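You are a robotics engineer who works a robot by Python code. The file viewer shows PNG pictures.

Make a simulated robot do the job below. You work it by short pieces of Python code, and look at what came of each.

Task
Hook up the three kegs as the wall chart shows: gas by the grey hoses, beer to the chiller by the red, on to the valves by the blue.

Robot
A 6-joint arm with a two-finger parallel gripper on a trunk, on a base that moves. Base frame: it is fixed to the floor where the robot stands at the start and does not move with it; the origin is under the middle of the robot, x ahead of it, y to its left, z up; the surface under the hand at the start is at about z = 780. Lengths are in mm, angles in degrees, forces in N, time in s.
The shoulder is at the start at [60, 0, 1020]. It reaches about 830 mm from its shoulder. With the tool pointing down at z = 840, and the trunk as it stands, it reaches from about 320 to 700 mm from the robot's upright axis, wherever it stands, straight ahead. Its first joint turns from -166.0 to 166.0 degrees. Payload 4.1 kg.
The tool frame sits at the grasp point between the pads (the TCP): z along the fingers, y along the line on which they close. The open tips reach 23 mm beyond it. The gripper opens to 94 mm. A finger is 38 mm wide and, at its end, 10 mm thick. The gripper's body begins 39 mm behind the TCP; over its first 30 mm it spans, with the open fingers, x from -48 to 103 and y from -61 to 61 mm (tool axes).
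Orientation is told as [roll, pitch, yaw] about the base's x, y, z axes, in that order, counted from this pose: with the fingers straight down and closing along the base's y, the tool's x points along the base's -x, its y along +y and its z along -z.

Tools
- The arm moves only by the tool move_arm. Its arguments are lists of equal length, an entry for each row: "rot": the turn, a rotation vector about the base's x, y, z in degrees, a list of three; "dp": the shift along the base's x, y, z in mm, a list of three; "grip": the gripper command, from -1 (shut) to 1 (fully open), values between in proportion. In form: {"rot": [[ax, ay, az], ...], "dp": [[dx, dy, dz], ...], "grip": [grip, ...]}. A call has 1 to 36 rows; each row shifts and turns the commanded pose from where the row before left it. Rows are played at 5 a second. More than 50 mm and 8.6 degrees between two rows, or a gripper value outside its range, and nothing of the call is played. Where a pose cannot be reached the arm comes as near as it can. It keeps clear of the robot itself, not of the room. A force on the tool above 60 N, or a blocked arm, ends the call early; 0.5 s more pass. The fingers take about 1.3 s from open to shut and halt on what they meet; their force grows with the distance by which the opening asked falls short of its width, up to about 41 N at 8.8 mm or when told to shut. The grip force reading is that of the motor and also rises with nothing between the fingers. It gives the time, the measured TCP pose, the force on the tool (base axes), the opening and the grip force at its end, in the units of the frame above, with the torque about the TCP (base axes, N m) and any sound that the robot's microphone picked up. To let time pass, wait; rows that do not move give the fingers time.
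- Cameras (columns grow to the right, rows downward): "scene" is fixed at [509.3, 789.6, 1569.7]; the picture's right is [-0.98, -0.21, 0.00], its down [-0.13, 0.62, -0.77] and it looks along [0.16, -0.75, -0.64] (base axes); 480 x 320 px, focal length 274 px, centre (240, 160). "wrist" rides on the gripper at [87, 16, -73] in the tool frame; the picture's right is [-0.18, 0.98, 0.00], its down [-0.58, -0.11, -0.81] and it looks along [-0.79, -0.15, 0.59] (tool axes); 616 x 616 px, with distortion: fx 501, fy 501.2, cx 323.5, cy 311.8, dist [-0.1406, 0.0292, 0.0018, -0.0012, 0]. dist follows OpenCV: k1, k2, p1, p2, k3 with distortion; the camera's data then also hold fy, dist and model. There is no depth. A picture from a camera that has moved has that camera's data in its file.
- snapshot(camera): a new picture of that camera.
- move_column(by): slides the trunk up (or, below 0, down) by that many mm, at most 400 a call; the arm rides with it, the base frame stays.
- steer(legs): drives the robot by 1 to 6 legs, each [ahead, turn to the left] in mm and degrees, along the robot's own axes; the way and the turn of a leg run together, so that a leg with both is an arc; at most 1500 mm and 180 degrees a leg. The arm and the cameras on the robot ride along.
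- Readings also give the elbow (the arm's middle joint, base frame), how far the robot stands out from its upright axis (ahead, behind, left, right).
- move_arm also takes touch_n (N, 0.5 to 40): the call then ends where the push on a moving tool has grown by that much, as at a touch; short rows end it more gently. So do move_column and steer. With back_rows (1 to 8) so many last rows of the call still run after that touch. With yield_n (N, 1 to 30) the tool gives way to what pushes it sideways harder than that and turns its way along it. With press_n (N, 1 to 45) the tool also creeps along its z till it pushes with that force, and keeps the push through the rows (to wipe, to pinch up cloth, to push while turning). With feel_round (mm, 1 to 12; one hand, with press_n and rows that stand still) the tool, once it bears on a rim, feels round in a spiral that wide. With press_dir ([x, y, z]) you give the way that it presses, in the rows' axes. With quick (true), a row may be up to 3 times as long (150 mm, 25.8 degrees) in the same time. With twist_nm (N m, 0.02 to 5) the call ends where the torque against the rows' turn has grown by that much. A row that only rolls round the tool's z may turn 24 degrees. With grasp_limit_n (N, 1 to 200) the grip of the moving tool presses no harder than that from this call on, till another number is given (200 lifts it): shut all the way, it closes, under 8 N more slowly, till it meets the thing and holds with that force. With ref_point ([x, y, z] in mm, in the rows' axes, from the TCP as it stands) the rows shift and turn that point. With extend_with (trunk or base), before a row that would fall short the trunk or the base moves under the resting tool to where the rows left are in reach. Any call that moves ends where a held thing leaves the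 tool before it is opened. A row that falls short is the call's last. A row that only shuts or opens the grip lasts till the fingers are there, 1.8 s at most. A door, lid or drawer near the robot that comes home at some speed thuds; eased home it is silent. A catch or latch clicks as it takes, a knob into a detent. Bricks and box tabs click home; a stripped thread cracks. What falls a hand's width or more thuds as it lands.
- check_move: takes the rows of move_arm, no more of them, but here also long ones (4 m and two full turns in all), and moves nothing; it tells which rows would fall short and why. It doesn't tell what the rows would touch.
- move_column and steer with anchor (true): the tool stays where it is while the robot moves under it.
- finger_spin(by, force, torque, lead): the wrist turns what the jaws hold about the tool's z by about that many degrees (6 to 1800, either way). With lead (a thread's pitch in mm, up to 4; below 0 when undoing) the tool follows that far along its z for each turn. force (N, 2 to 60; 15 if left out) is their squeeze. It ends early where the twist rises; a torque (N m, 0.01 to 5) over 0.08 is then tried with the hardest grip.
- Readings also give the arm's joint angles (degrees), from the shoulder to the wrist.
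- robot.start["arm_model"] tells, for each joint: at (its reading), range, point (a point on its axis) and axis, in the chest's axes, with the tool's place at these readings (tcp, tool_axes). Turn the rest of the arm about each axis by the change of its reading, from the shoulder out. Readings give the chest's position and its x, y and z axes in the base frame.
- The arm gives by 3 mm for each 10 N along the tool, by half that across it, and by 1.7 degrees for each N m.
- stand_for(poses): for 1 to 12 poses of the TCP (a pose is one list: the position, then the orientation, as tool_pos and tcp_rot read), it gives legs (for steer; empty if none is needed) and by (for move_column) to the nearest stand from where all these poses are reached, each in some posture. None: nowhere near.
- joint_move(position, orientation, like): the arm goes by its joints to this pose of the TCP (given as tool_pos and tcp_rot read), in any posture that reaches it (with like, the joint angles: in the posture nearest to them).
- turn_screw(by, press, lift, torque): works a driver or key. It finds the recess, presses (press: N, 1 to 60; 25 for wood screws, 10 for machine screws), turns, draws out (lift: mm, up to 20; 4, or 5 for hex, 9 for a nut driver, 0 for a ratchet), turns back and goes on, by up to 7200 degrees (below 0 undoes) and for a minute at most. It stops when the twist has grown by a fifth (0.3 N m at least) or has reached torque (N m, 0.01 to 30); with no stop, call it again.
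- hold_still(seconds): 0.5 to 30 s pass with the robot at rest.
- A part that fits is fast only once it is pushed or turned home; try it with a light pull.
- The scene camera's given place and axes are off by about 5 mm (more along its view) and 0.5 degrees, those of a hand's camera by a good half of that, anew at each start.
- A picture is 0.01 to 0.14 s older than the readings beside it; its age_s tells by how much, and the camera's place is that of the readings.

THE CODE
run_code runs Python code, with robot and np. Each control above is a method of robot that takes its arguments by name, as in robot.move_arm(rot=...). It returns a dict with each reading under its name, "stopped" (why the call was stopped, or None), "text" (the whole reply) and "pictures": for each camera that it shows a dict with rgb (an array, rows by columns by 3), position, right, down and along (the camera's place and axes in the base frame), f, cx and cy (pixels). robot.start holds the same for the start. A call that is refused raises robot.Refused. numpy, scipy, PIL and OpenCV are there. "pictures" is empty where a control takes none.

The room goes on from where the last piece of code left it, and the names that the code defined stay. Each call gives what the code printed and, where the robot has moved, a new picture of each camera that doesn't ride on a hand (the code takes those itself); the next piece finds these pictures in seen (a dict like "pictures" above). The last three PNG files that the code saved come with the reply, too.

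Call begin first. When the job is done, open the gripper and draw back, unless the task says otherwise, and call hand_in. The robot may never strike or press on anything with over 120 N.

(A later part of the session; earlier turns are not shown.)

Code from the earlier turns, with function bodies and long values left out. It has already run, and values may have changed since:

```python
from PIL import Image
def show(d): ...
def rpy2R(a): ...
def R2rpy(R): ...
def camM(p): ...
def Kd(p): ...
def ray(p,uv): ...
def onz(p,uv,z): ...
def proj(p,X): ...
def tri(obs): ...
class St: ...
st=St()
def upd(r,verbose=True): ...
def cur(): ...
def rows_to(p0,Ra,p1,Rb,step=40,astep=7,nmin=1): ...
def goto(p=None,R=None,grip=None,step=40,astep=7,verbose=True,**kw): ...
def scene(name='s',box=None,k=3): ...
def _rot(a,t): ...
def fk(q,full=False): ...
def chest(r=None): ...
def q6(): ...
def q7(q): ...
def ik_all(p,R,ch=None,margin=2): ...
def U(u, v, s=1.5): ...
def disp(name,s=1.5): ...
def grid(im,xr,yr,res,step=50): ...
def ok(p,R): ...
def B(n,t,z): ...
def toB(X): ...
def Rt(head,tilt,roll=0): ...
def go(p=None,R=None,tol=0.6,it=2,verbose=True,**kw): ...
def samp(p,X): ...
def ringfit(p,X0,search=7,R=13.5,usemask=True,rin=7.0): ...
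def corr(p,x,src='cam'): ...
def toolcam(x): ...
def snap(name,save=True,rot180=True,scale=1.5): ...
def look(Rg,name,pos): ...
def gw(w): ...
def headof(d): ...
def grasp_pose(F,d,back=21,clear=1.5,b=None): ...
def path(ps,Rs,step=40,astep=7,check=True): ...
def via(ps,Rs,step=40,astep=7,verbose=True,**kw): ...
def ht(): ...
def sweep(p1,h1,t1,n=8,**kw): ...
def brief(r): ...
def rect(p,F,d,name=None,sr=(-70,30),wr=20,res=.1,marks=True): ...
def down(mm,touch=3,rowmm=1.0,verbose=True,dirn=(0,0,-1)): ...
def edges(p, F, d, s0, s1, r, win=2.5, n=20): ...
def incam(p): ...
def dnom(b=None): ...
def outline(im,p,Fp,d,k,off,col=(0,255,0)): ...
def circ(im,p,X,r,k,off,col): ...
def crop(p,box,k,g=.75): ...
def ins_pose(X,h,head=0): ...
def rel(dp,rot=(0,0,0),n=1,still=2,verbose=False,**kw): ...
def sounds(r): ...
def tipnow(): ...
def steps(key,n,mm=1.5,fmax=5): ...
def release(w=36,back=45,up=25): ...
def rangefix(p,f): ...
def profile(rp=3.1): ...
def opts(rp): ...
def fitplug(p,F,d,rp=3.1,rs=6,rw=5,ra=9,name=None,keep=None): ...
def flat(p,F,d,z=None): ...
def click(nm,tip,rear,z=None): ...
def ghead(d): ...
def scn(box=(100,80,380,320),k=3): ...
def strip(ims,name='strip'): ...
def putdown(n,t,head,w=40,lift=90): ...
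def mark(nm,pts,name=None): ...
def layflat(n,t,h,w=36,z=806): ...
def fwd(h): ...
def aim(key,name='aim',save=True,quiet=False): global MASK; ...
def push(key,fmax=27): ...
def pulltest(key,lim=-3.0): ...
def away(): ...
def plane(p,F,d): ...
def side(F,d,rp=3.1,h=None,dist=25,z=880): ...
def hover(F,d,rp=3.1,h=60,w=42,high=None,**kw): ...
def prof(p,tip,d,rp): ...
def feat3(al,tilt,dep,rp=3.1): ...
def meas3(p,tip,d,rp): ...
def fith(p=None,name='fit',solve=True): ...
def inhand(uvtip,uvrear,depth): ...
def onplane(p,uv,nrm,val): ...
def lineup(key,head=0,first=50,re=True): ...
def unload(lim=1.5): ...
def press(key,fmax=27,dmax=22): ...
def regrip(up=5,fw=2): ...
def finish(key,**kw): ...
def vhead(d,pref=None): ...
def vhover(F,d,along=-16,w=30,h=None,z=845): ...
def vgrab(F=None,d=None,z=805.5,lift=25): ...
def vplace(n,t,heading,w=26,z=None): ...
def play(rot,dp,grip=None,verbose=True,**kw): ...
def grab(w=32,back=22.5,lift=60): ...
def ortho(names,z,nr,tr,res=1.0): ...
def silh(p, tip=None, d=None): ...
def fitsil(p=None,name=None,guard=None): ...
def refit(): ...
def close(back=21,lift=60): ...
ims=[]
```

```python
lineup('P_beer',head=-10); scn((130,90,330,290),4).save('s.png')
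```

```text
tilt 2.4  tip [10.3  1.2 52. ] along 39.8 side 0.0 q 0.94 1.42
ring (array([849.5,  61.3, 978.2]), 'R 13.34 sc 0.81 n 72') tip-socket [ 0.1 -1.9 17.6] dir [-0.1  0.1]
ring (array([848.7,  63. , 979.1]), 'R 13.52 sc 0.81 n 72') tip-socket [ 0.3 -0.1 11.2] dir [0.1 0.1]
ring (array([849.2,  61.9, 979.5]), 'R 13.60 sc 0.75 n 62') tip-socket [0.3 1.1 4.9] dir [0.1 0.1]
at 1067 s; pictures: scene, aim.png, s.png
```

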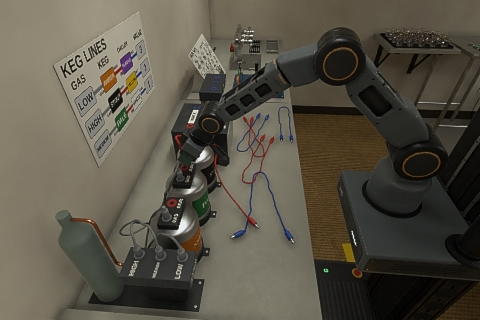

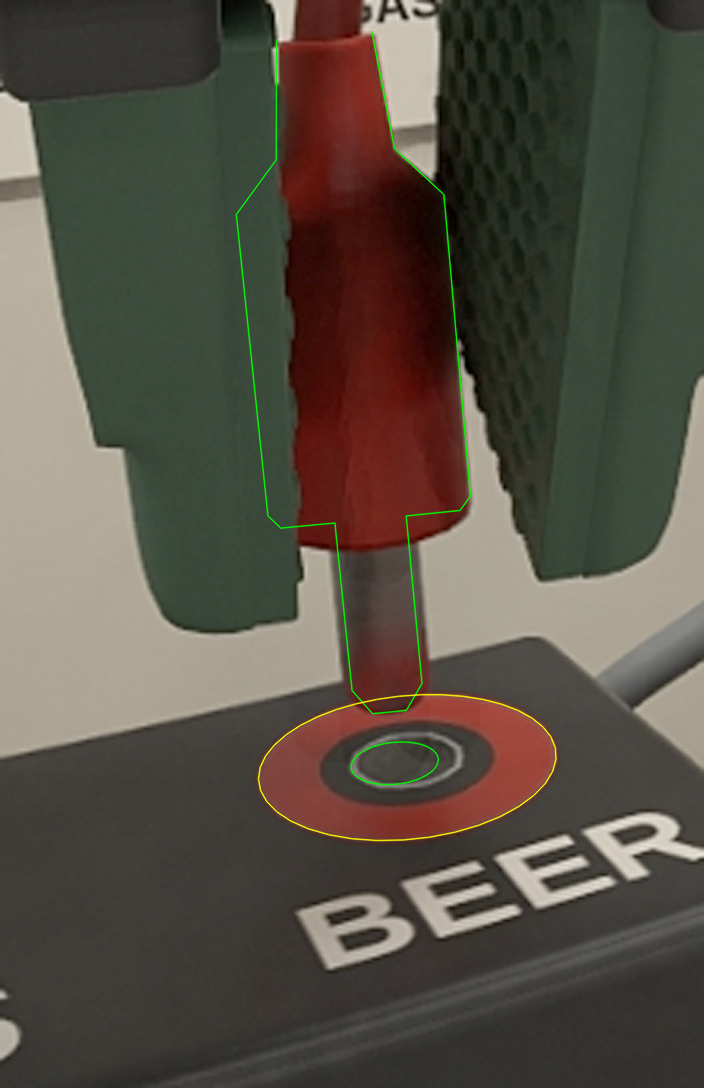

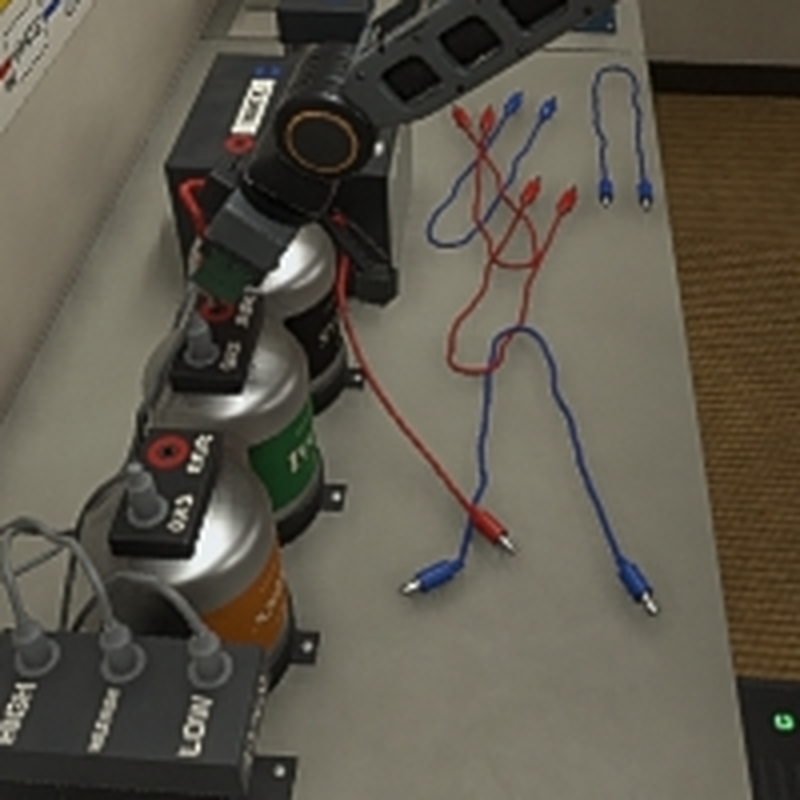

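```python
if finish('P_beer'):
    away(); sweep(B(620,120,1020),10,-20,step=30,grip=1); snap('b1')
```

```text
ring (array([849.1,  61.2, 978.8]), 'R 13.47 sc 0.69 n 61') tip-socket [-0.7 -0.   2.9] dir [-0.   0.2]
0.4:[0, 0, 0] 1.2:[0, 0, 0] 3.6:[-1, 1, 1] 4.0:[-1, 1, 0] 7.2:[-1, 2, 2] 7.3:[-2, 1, 4] 10.6:[-2, 2, 3] 11.7:[-1, 1, 3] 12.1:[-2, 0, 6] 13.5:[-2, 0, 7] 15.2:[-1, 0, 9] 14.9:[-1, 1, 12] 15.6:[-1, 1, 14] 18.9:[-1, 1, 11]['heard: snap']
SNAP
home 18.9 [-0.98, 0.5, 14.21] []
pull 0.0:4.0 0.0:2.0 0.0:0.6 0.1:-3.0 0.0:-4.8
t 1091.0 pos [767.4, 179.5, 1036.1] ht [-9.9 31.8] F [-0.08, -0.13, -0.08] T [0.01, -0.01, 0.01] w 35.7 gf 0.1 q [6, 33, 101, -6, 15, 8]  
B [ 621.6  119.9 1020.1] t 1095.4 pos [599.6, 203.2, 1020.1] ht [  9.9 -20.2] F [-0.37, 0.23, -0.03] T [-0.01, -0.01, -0.02] w 94.0 gf 0.1 q [1, 31, 104, -4, 65, -9]
at 1095 s; pictures: scene, done.png, b1.png
```

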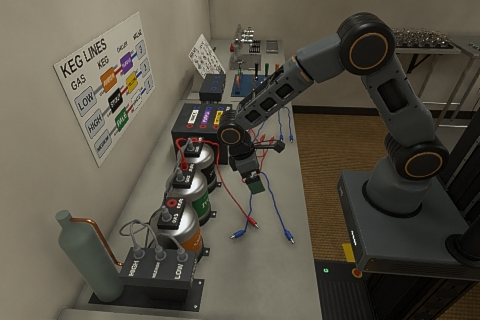

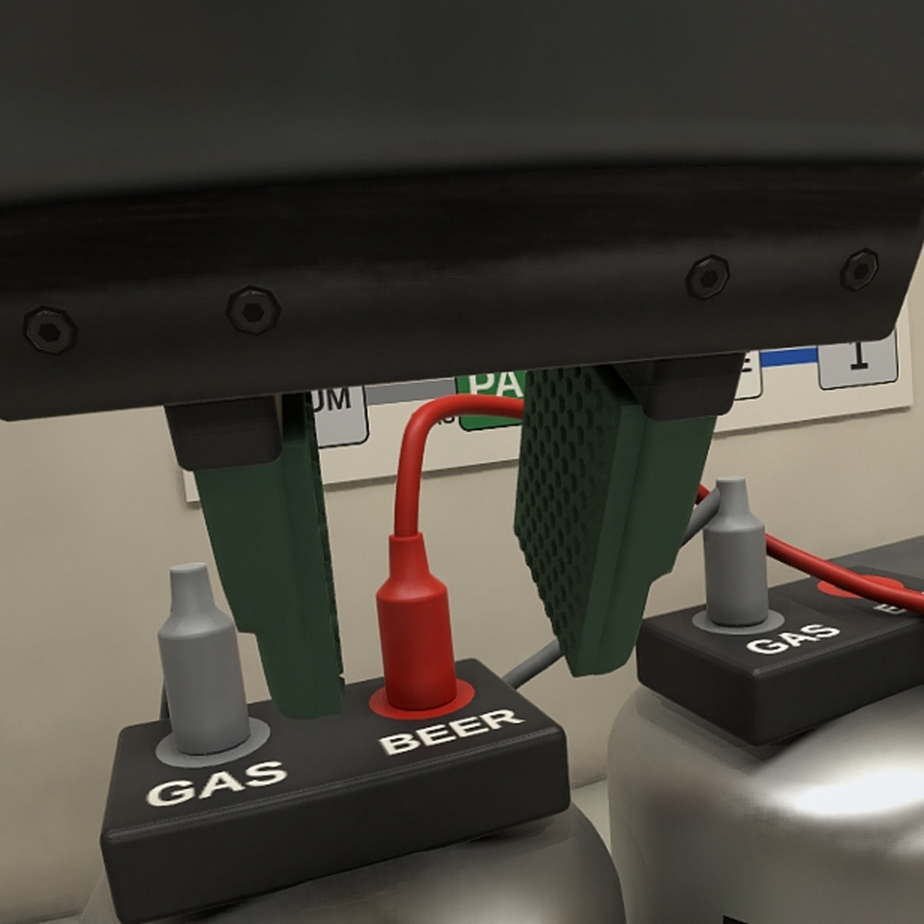

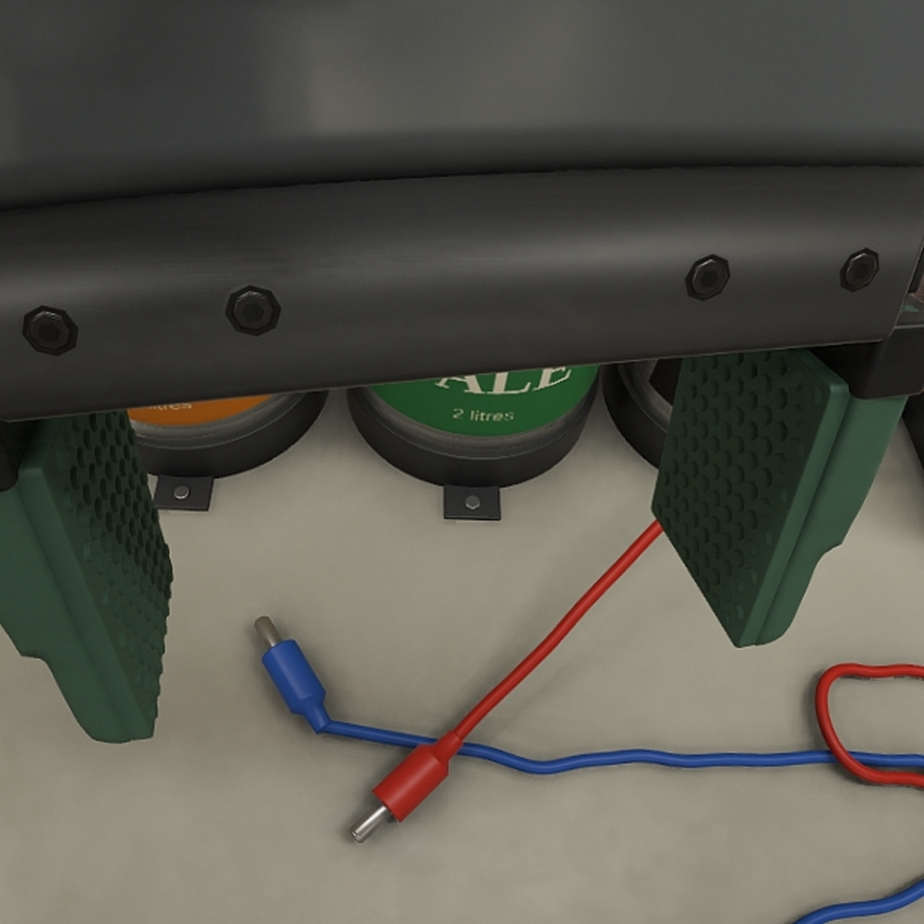

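```python
F,d=click('b1',(355,837),(457,739),z=789)
vhover(F,d,along=-10,w=30,h=headof(-d))
```

```text
plug F [610.1 125.7 789. ] head 134.3 len 58.6
at 1101 s; pictures: scene, hv.png
```

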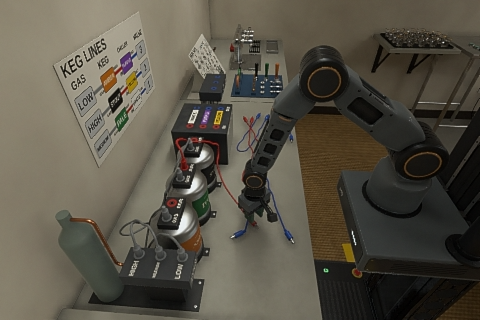

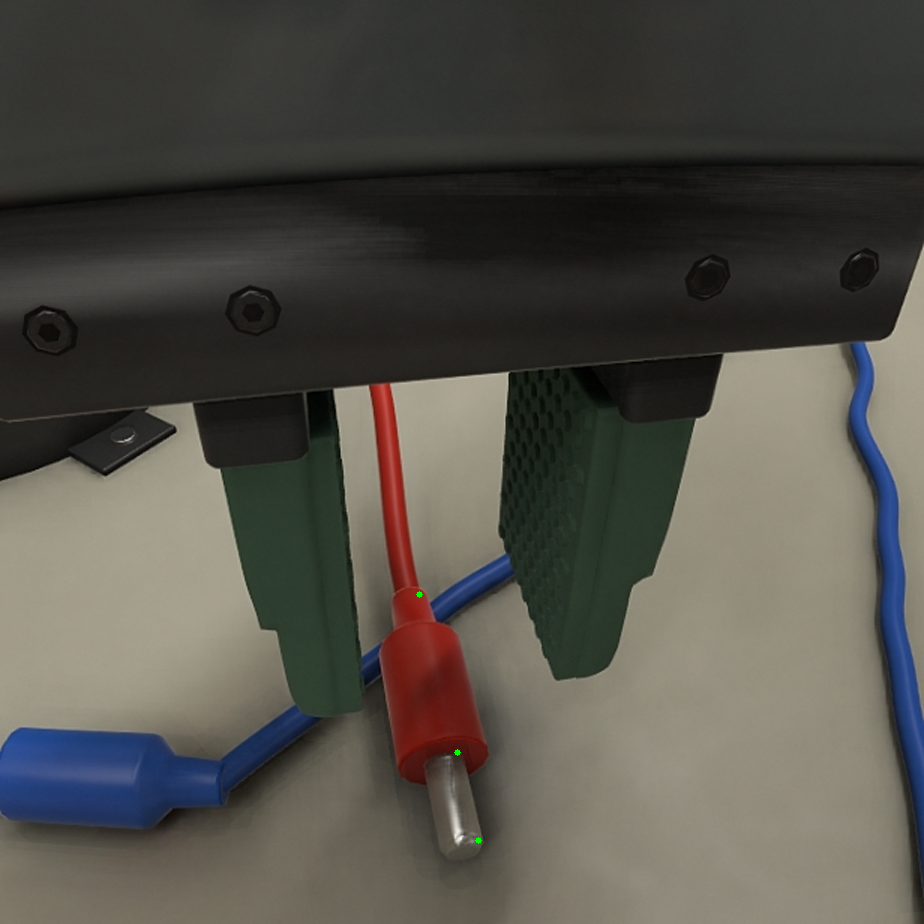

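```python
F,d=click('hv',(462,847),(408,597),z=788.5)
vgrab(F,d,z=809.0,lift=15)
vplace(575,145,125)
sweep(B(598,112,900),-55,-60,step=25,grip=gw(44)); snap('b1')
```

```text
plug F [611.9 127.9 788.5] head 134.1 len 60.5
  [stop] stopped in row 12: the force on the tool changed by as much 
B [619.3 120.  808.7] t 1105.1 pos [597.3, 202.9, 808.7] ht [-45.8   0.1] F [0.21, -0.24, 2.04] T [0.02, -0.03, 0.04] w 29.5 gf 0.0 q [3, 54, 112, 0, 14, 42] STOP: stopped in row 12: the force on the tool changed by as much as was asked; the commanded pose now lies on the row's line, as far along as the tool got
   >> stopped in row 12: the force on the tool changed by as much as was asked; the commanded pose now lies on the row's line, as far along as the tool got
t 1106.7 pos [597.3, 203.0, 808.9] ht [-45.8   0.1] F [-0.17, 0.17, 0.94] T [0.05, -0.04, -0.01] w 16.5 gf 40.2 q [3, 54, 112, 0, 14, 42]  
  [stop] stopped in row 9: the force on the tool changed by as much a
B [597.5 112.6 900.4] t 1119.6 pos [576.7, 192.7, 900.4] ht [-54.9 -60.1] F [0.88, 0.15, 0.27] T [0.0, 0.0, -0.02] w 44.5 gf 0.1 q [18, 62, 90, 31, 84, 16]
at 1120 s; pictures: scene, put.png, b1.png
```

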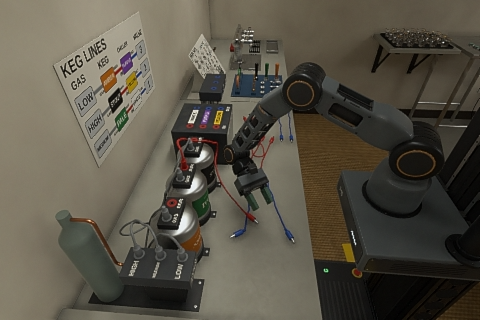

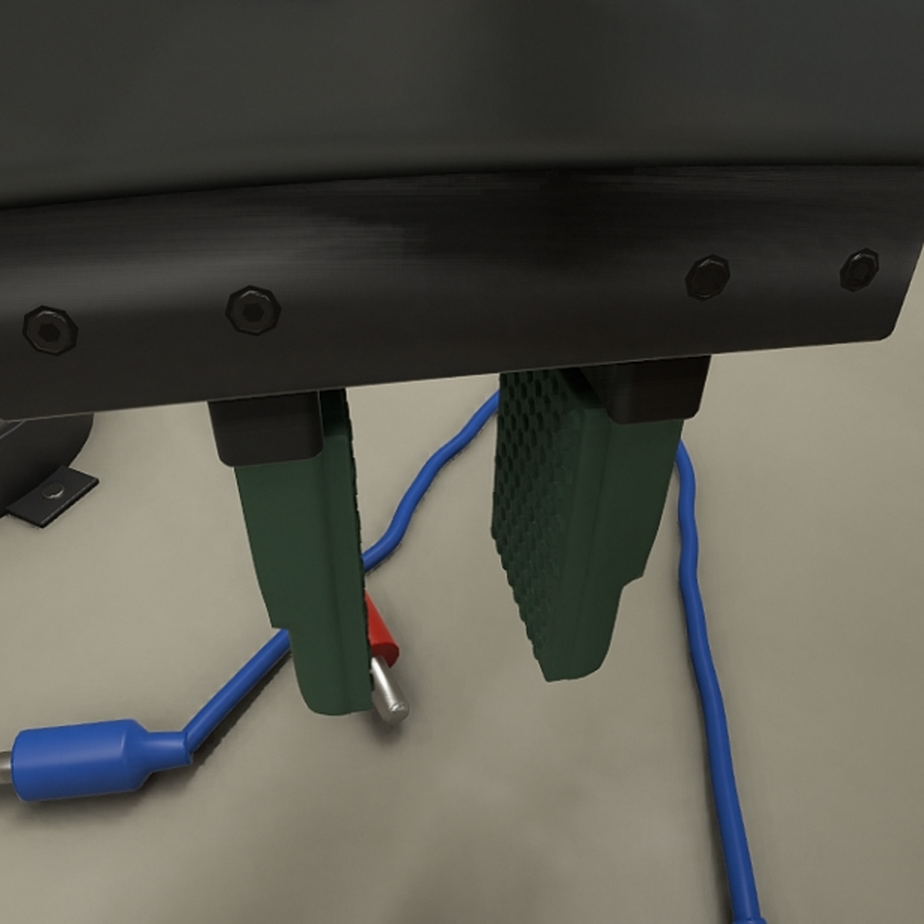

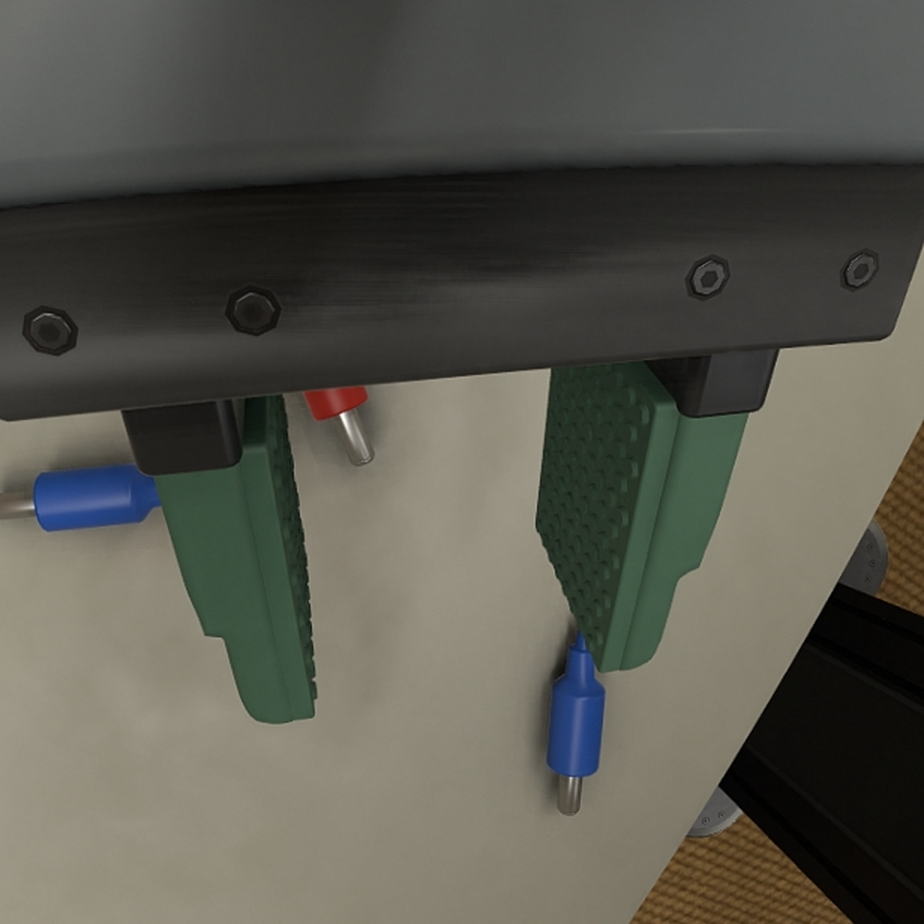

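```python
sweep(B(620,140,980),10,-22,step=30,grip=1); snap('b1')
```

```text
B [620.4 139.9 980.5] t 1123.3 pos [595.7, 222.8, 980.5] ht [  9.9 -21.7] F [-0.17, -0.32, -0.48] T [0.0, 0.03, -0.04] w 94.1 gf 0.0 q [-1, 36, 104, -4, 61, -7]
at 1123 s; pictures: scene, b1.png
```

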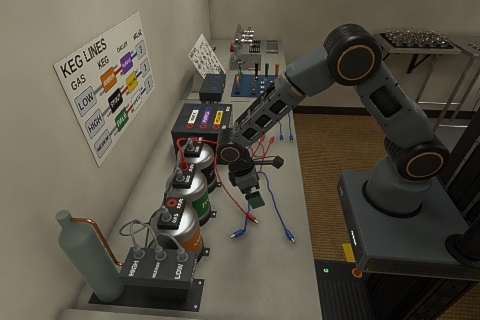

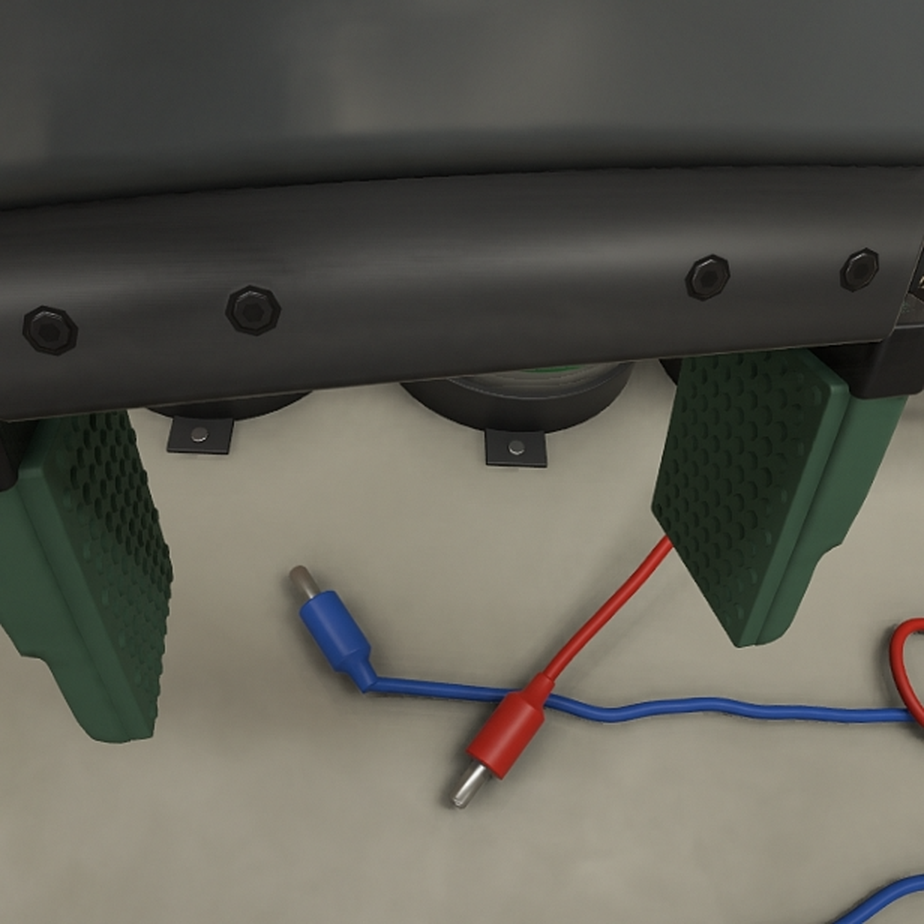

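```python
F,d=click('b1',(296,570),(368,686))
vhover(F,d,along=-12,w=36,h=headof(d))
vgrab(z=805,lift=6)
vplace(703,200,88)
sweep(B(620,140,980),10,-22,step=30,grip=1); snap('b1')
```

```text
plug F [676.2 175.7 788. ] head 34.1 len 58.0
B [666.8 167.  803.3] t 1131.6 pos [638.0, 256.0, 803.3] ht [34.1 -0. ] F [0.06, -0.02, -0.06] T [-0.02, 0.0, 0.0] w 36.5 gf 0.1 q [-3, 59, 100, 0, 21, -32]  
t 1133.2 pos [638.1, 256.1, 803.3] ht [34.2 -0.2] F [0.14, 0.05, -0.07] T [0.0, -0.02, -0.01] w 16.3 gf 40.7 q [-4, 59, 100, -1, 21, -31]  
B [618.5 141.2 978.8] t 1147.0 pos [593.6, 223.8, 978.8] ht [ 10.  -21.8] F [-0.3, -0.43, 0.02] T [-0.01, -0.03, 0.01] w 93.8 gf 0.1 q [-2, 36, 104, -4, 61, -7]
at 1147 s; pictures: scene, hv.png, put.png, b1.png
```

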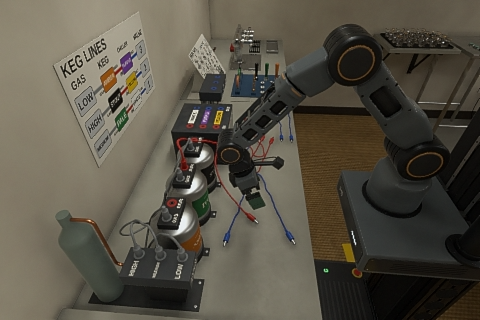

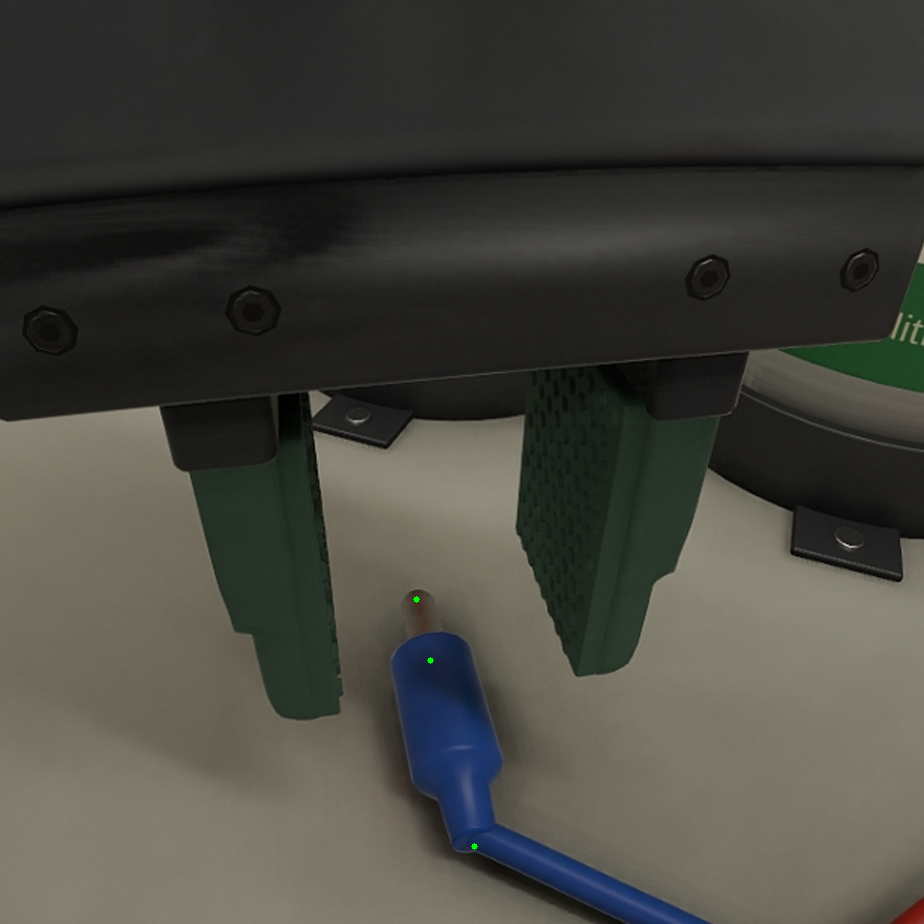

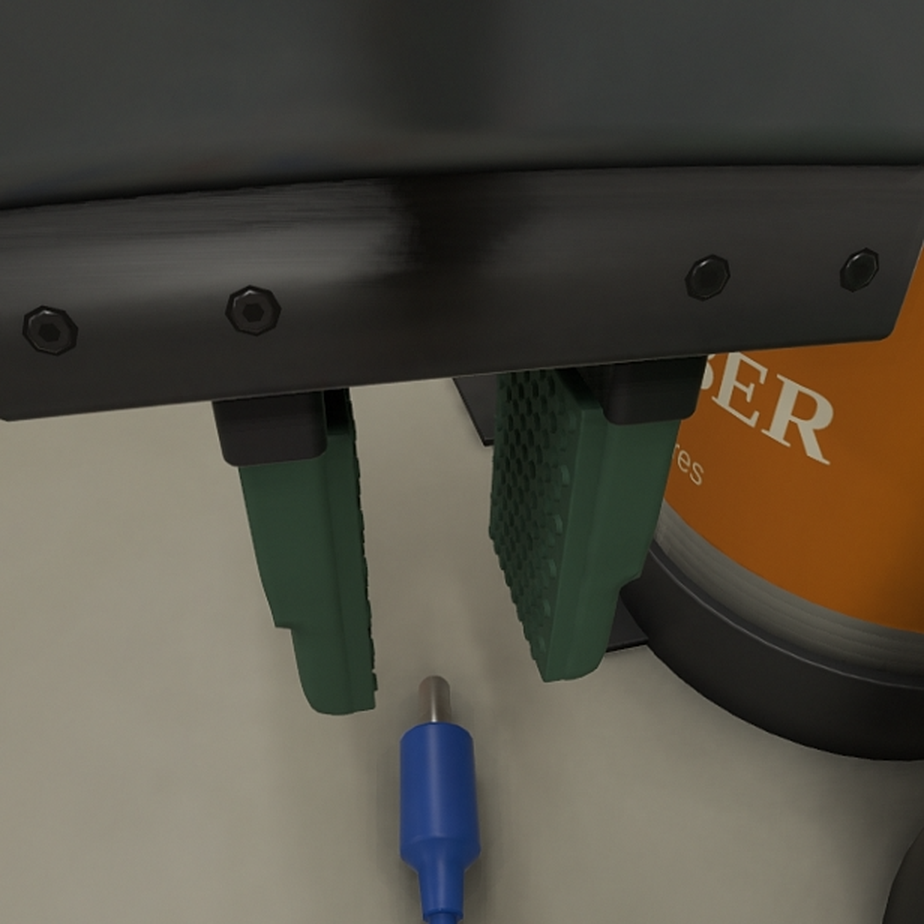

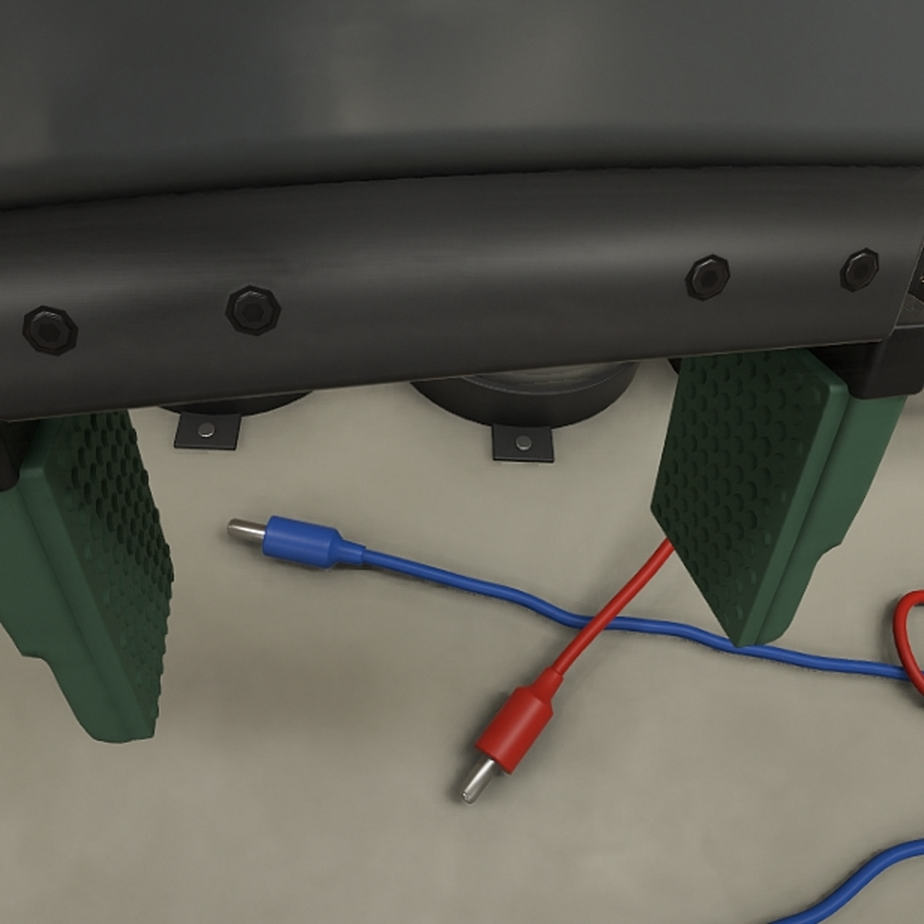

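```python
F,d=click('b1',(466,799),(557,671))
vhover(F,d,along=-12,w=36,h=headof(-d))
vgrab(z=805.5,lift=5)
rear=toB(F-42*d); hd=108
vplace(rear[0]+42*np.cos(np.radians(hd))+2,rear[1]+42*np.sin(np.radians(hd))-2,hd)
sweep(B(640,85,900),hd-180,-60,step=25,grip=gw(44)); snap('b1')
```

```text
plug F [614.3 107.3 788. ] head 142.9 len 61.7
B [625.  100.9 804.2] t 1155.0 pos [605.5, 184.8, 804.2] ht [-36.9   0.1] F [-0.02, 0.18, -0.05] T [0.0, 0.02, -0.02] w 36.2 gf 0.0 q [6, 56, 109, -1, 15, 31]  
t 1156.6 pos [605.5, 184.9, 804.1] ht [-36.9   0.1] F [0.05, -0.03, 0.12] T [0.04, -0.02, -0.01] w 16.6 gf 40.4 q [6, 56, 109, -1, 15, 31]  
B [638.3  85.7 899.4] t 1174.6 pos [620.8, 171.5, 899.4] ht [-72.1 -59.5] F [-0.46, -0.38, 0.32] T [-0.03, 0.0, -0.03] w 44.0 gf 0.1 q [24, 64, 85, 40, 83, 23]
at 1175 s; pictures: scene, hv.png, put.png, b1.png
```

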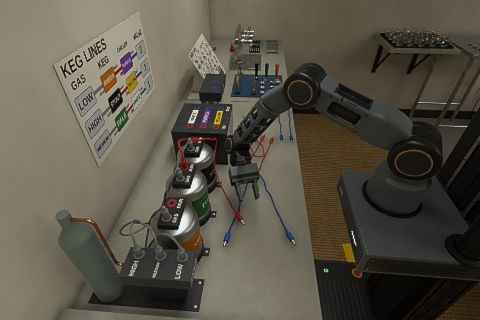

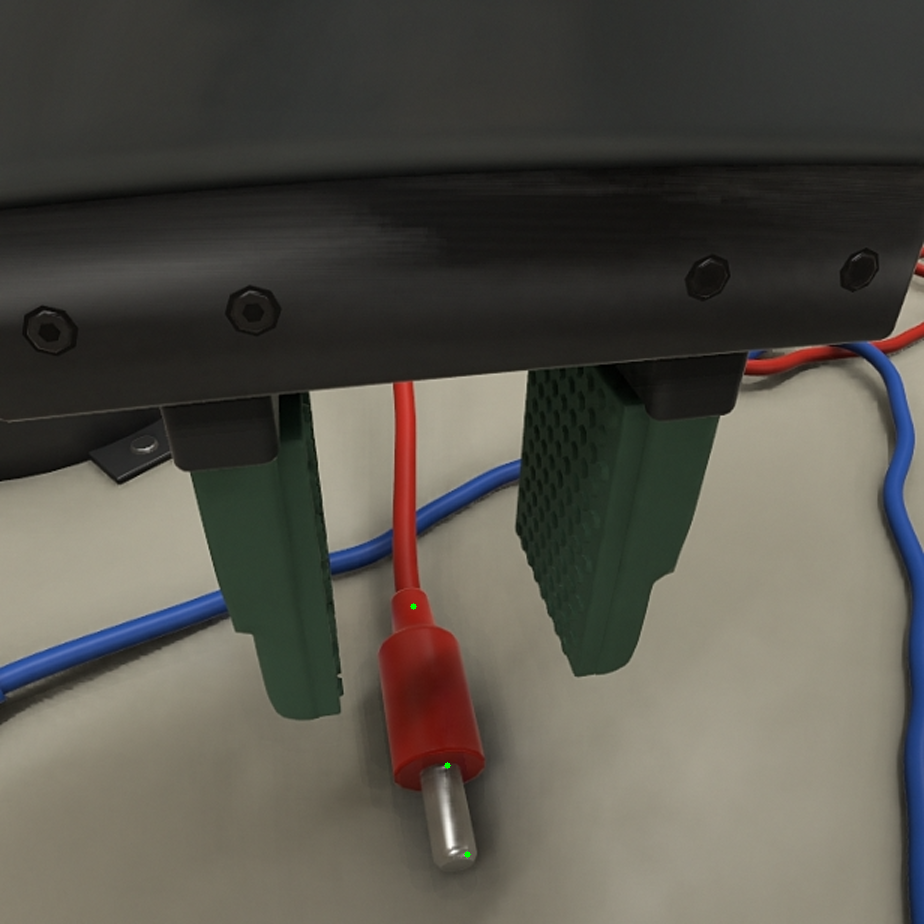

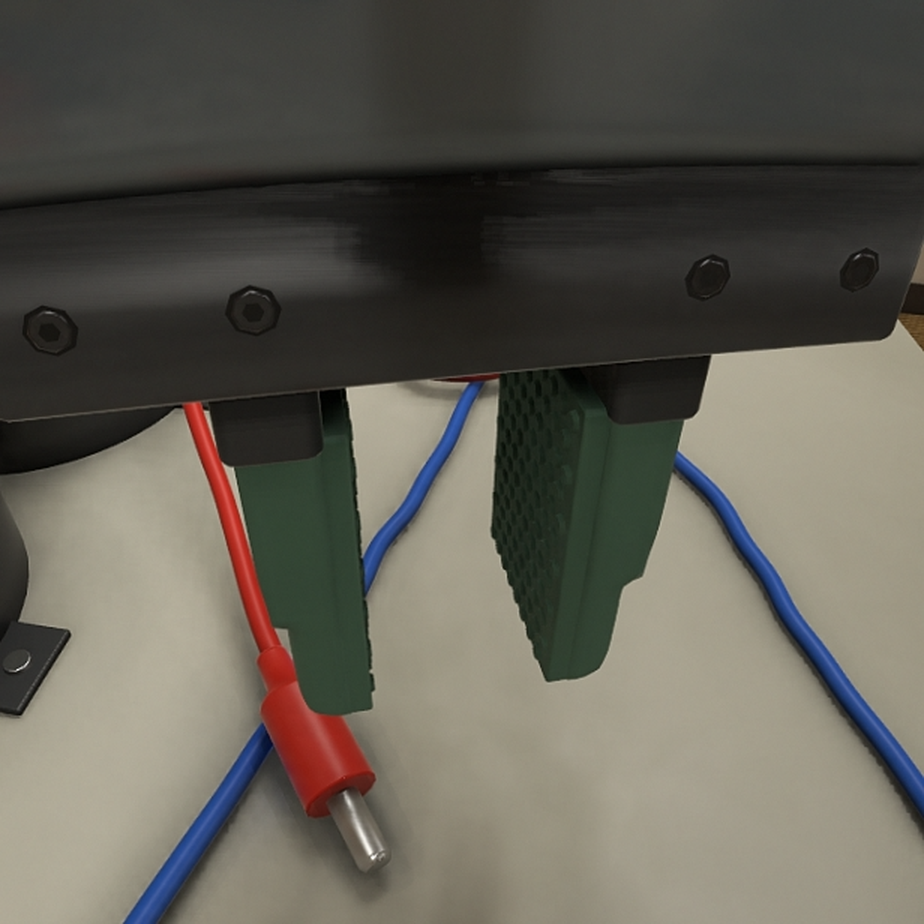

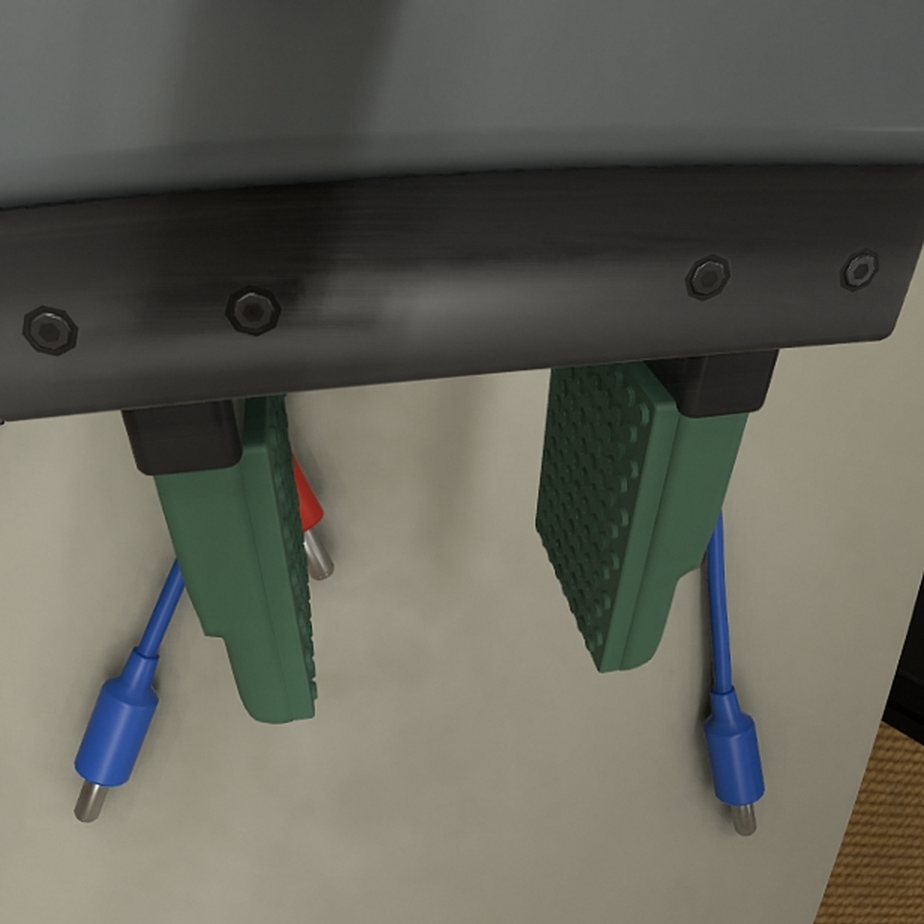

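```python
import inspect
print(cur())
```

```text
(array([620.8, 171.5, 899.4]), array([[-0.2,  0.9, -0.4],
       [ 0.5,  0.4,  0.8],
       [ 0.9,  0. , -0.5]]))
at 1175 s; pictures: none, as the robot has not moved
```

```python
sweep(B(620,140,980),10,-22,step=30,grip=1); snap('b1')
im=ortho(['b1'],788,(430,800),(-150,330),0.5)
Image.fromarray(im).save('o.png') if isinstance(im,np.ndarray) else im.save('o.png')
```

```text
B [620.8 140.6 977.4] t 1178.3 pos [596.0, 223.6, 977.4] ht [ 10.1 -22.5] F [0.13, 0.12, -0.5] T [-0.02, -0.04, 0.01] w 93.7 gf 0.0 q [-2, 37, 103, -4, 62, -6]
at 1178 s; pictures: scene, b1.png, o.png
```

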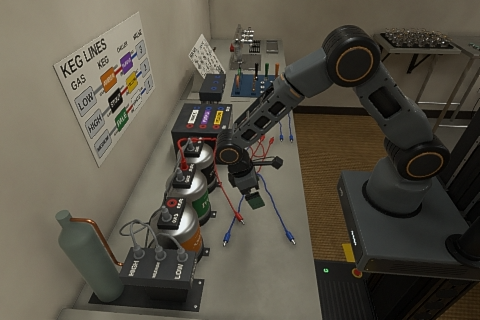

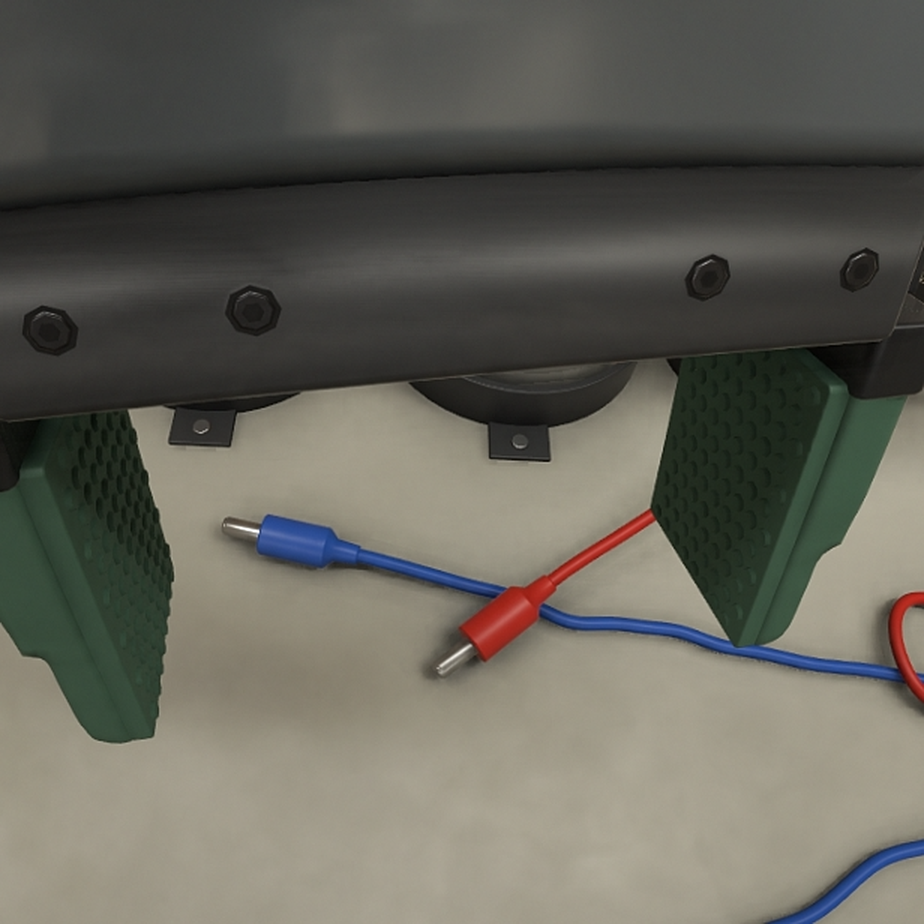

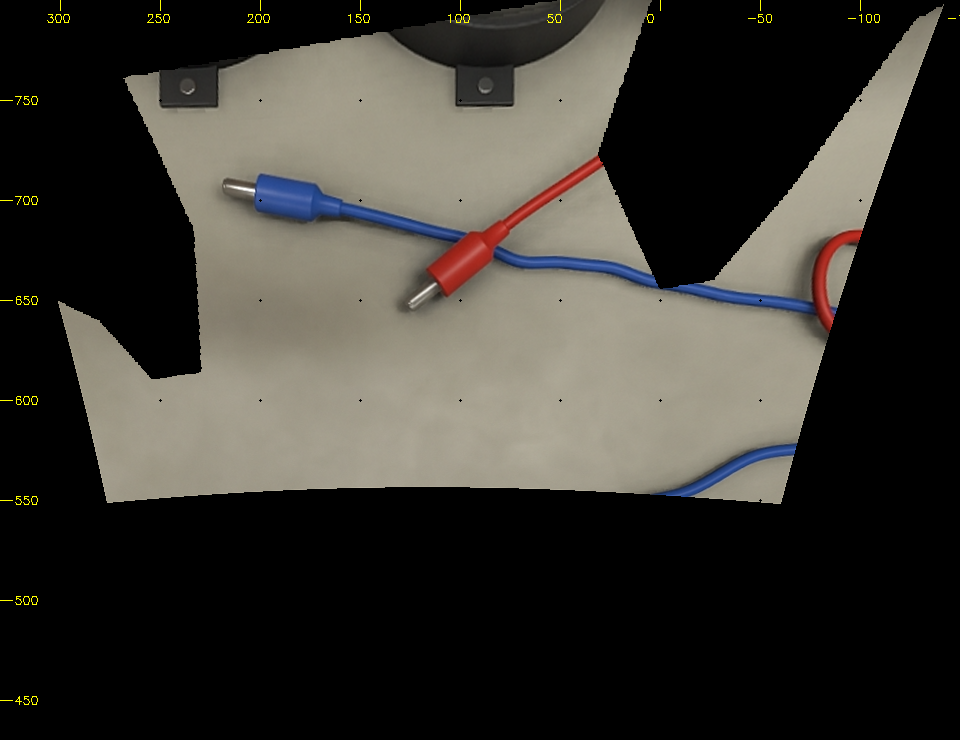

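```python
scn((130,90,330,270),5)
```

```text
at 1178 s; pictures: none, as the robot has not moved
```

```python
scn((130,90,330,270),5).save('s.png')
```

```text
at 1178 s; pictures: s.png
```

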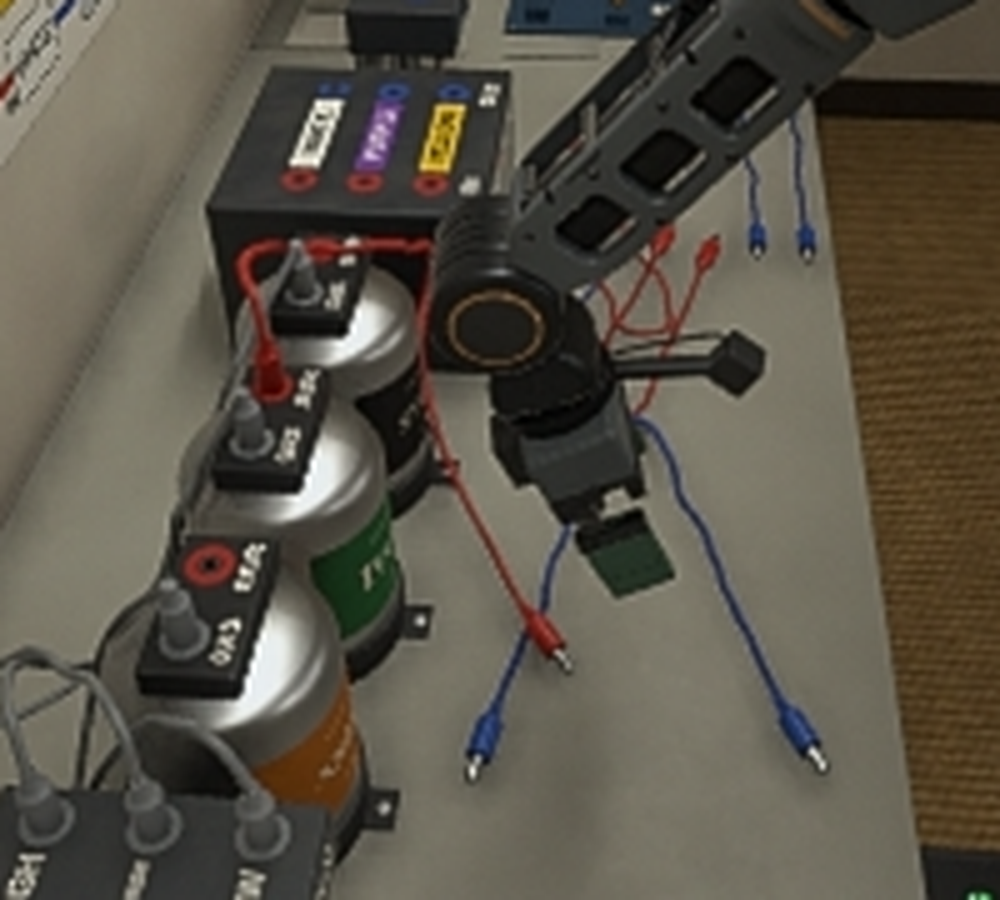

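```python
F,d=click('b1',(438,671),(548,583),z=790)
vhover(F,d,along=-10,w=30)
```

```text
plug F [658.5 111.5 790. ] head 129.9 len 60.5
at 1184 s; pictures: scene, hv.png
```

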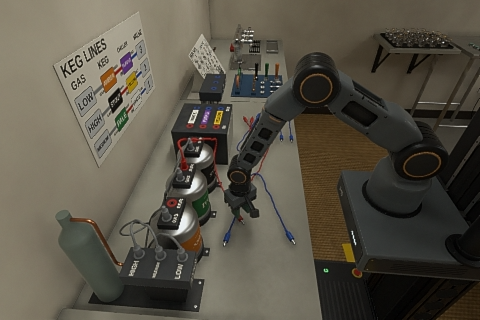

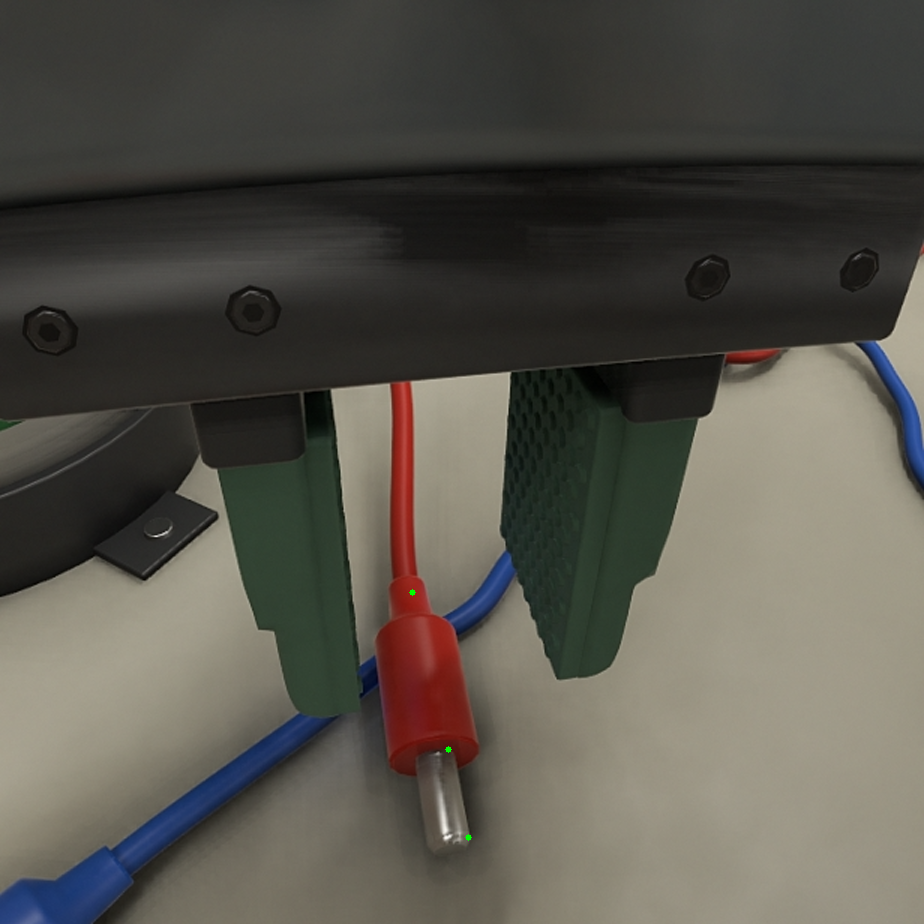

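```python
vgrab(z=809.5,lift=20)
F,d,along,h=st.v
C=B(600,112,0)+along*fwd(125); p0,_=cur()
r=sweep(np.r_[C[:2],p0[2]],h-5,0,step=6,astep=4,touch_n=3)
snap('hv'); scn((130,90,330,270),5).save('s.png')
```

```text
[stop] stopped in row 13: the force on the tool changed by as much 
B [665.3 105.4 808.8] t 1188.4 pos [644.8, 194.7, 808.8] ht [-49.9   0.4] F [0.16, -0.11, 1.6] T [0.01, 0.01, -0.01] w 30.0 gf 0.1 q [5, 58, 101, 0, 21, 45] STOP: stopped in row 13: the force on the tool changed by as much as was asked; the commanded pose now lies on the row's line, as far along as the tool got
   >> stopped in row 13: the force on the tool changed by as much as was asked; the commanded pose now lies on the row's line, as far along as the tool got
t 1189.8 pos [644.8, 194.9, 809.0] ht [-49.9   0.4] F [-0.1, 0.39, 0.44] T [0.01, -0.05, 0.05] w 16.4 gf 41.2 q [5, 58, 101, 0, 21, 45]  
B [603.8 103.8 828.2] t 1194.7 pos [584.1, 184.8, 828.2] ht [-55.1   0. ] F [0.24, -0.33, 0.13] T [0.0, 0.0, 0.04] w 16.3 gf 41.0 q [6, 50, 116, 0, 14, 48]
at 1195 s; pictures: scene, hv.png, s.png
```

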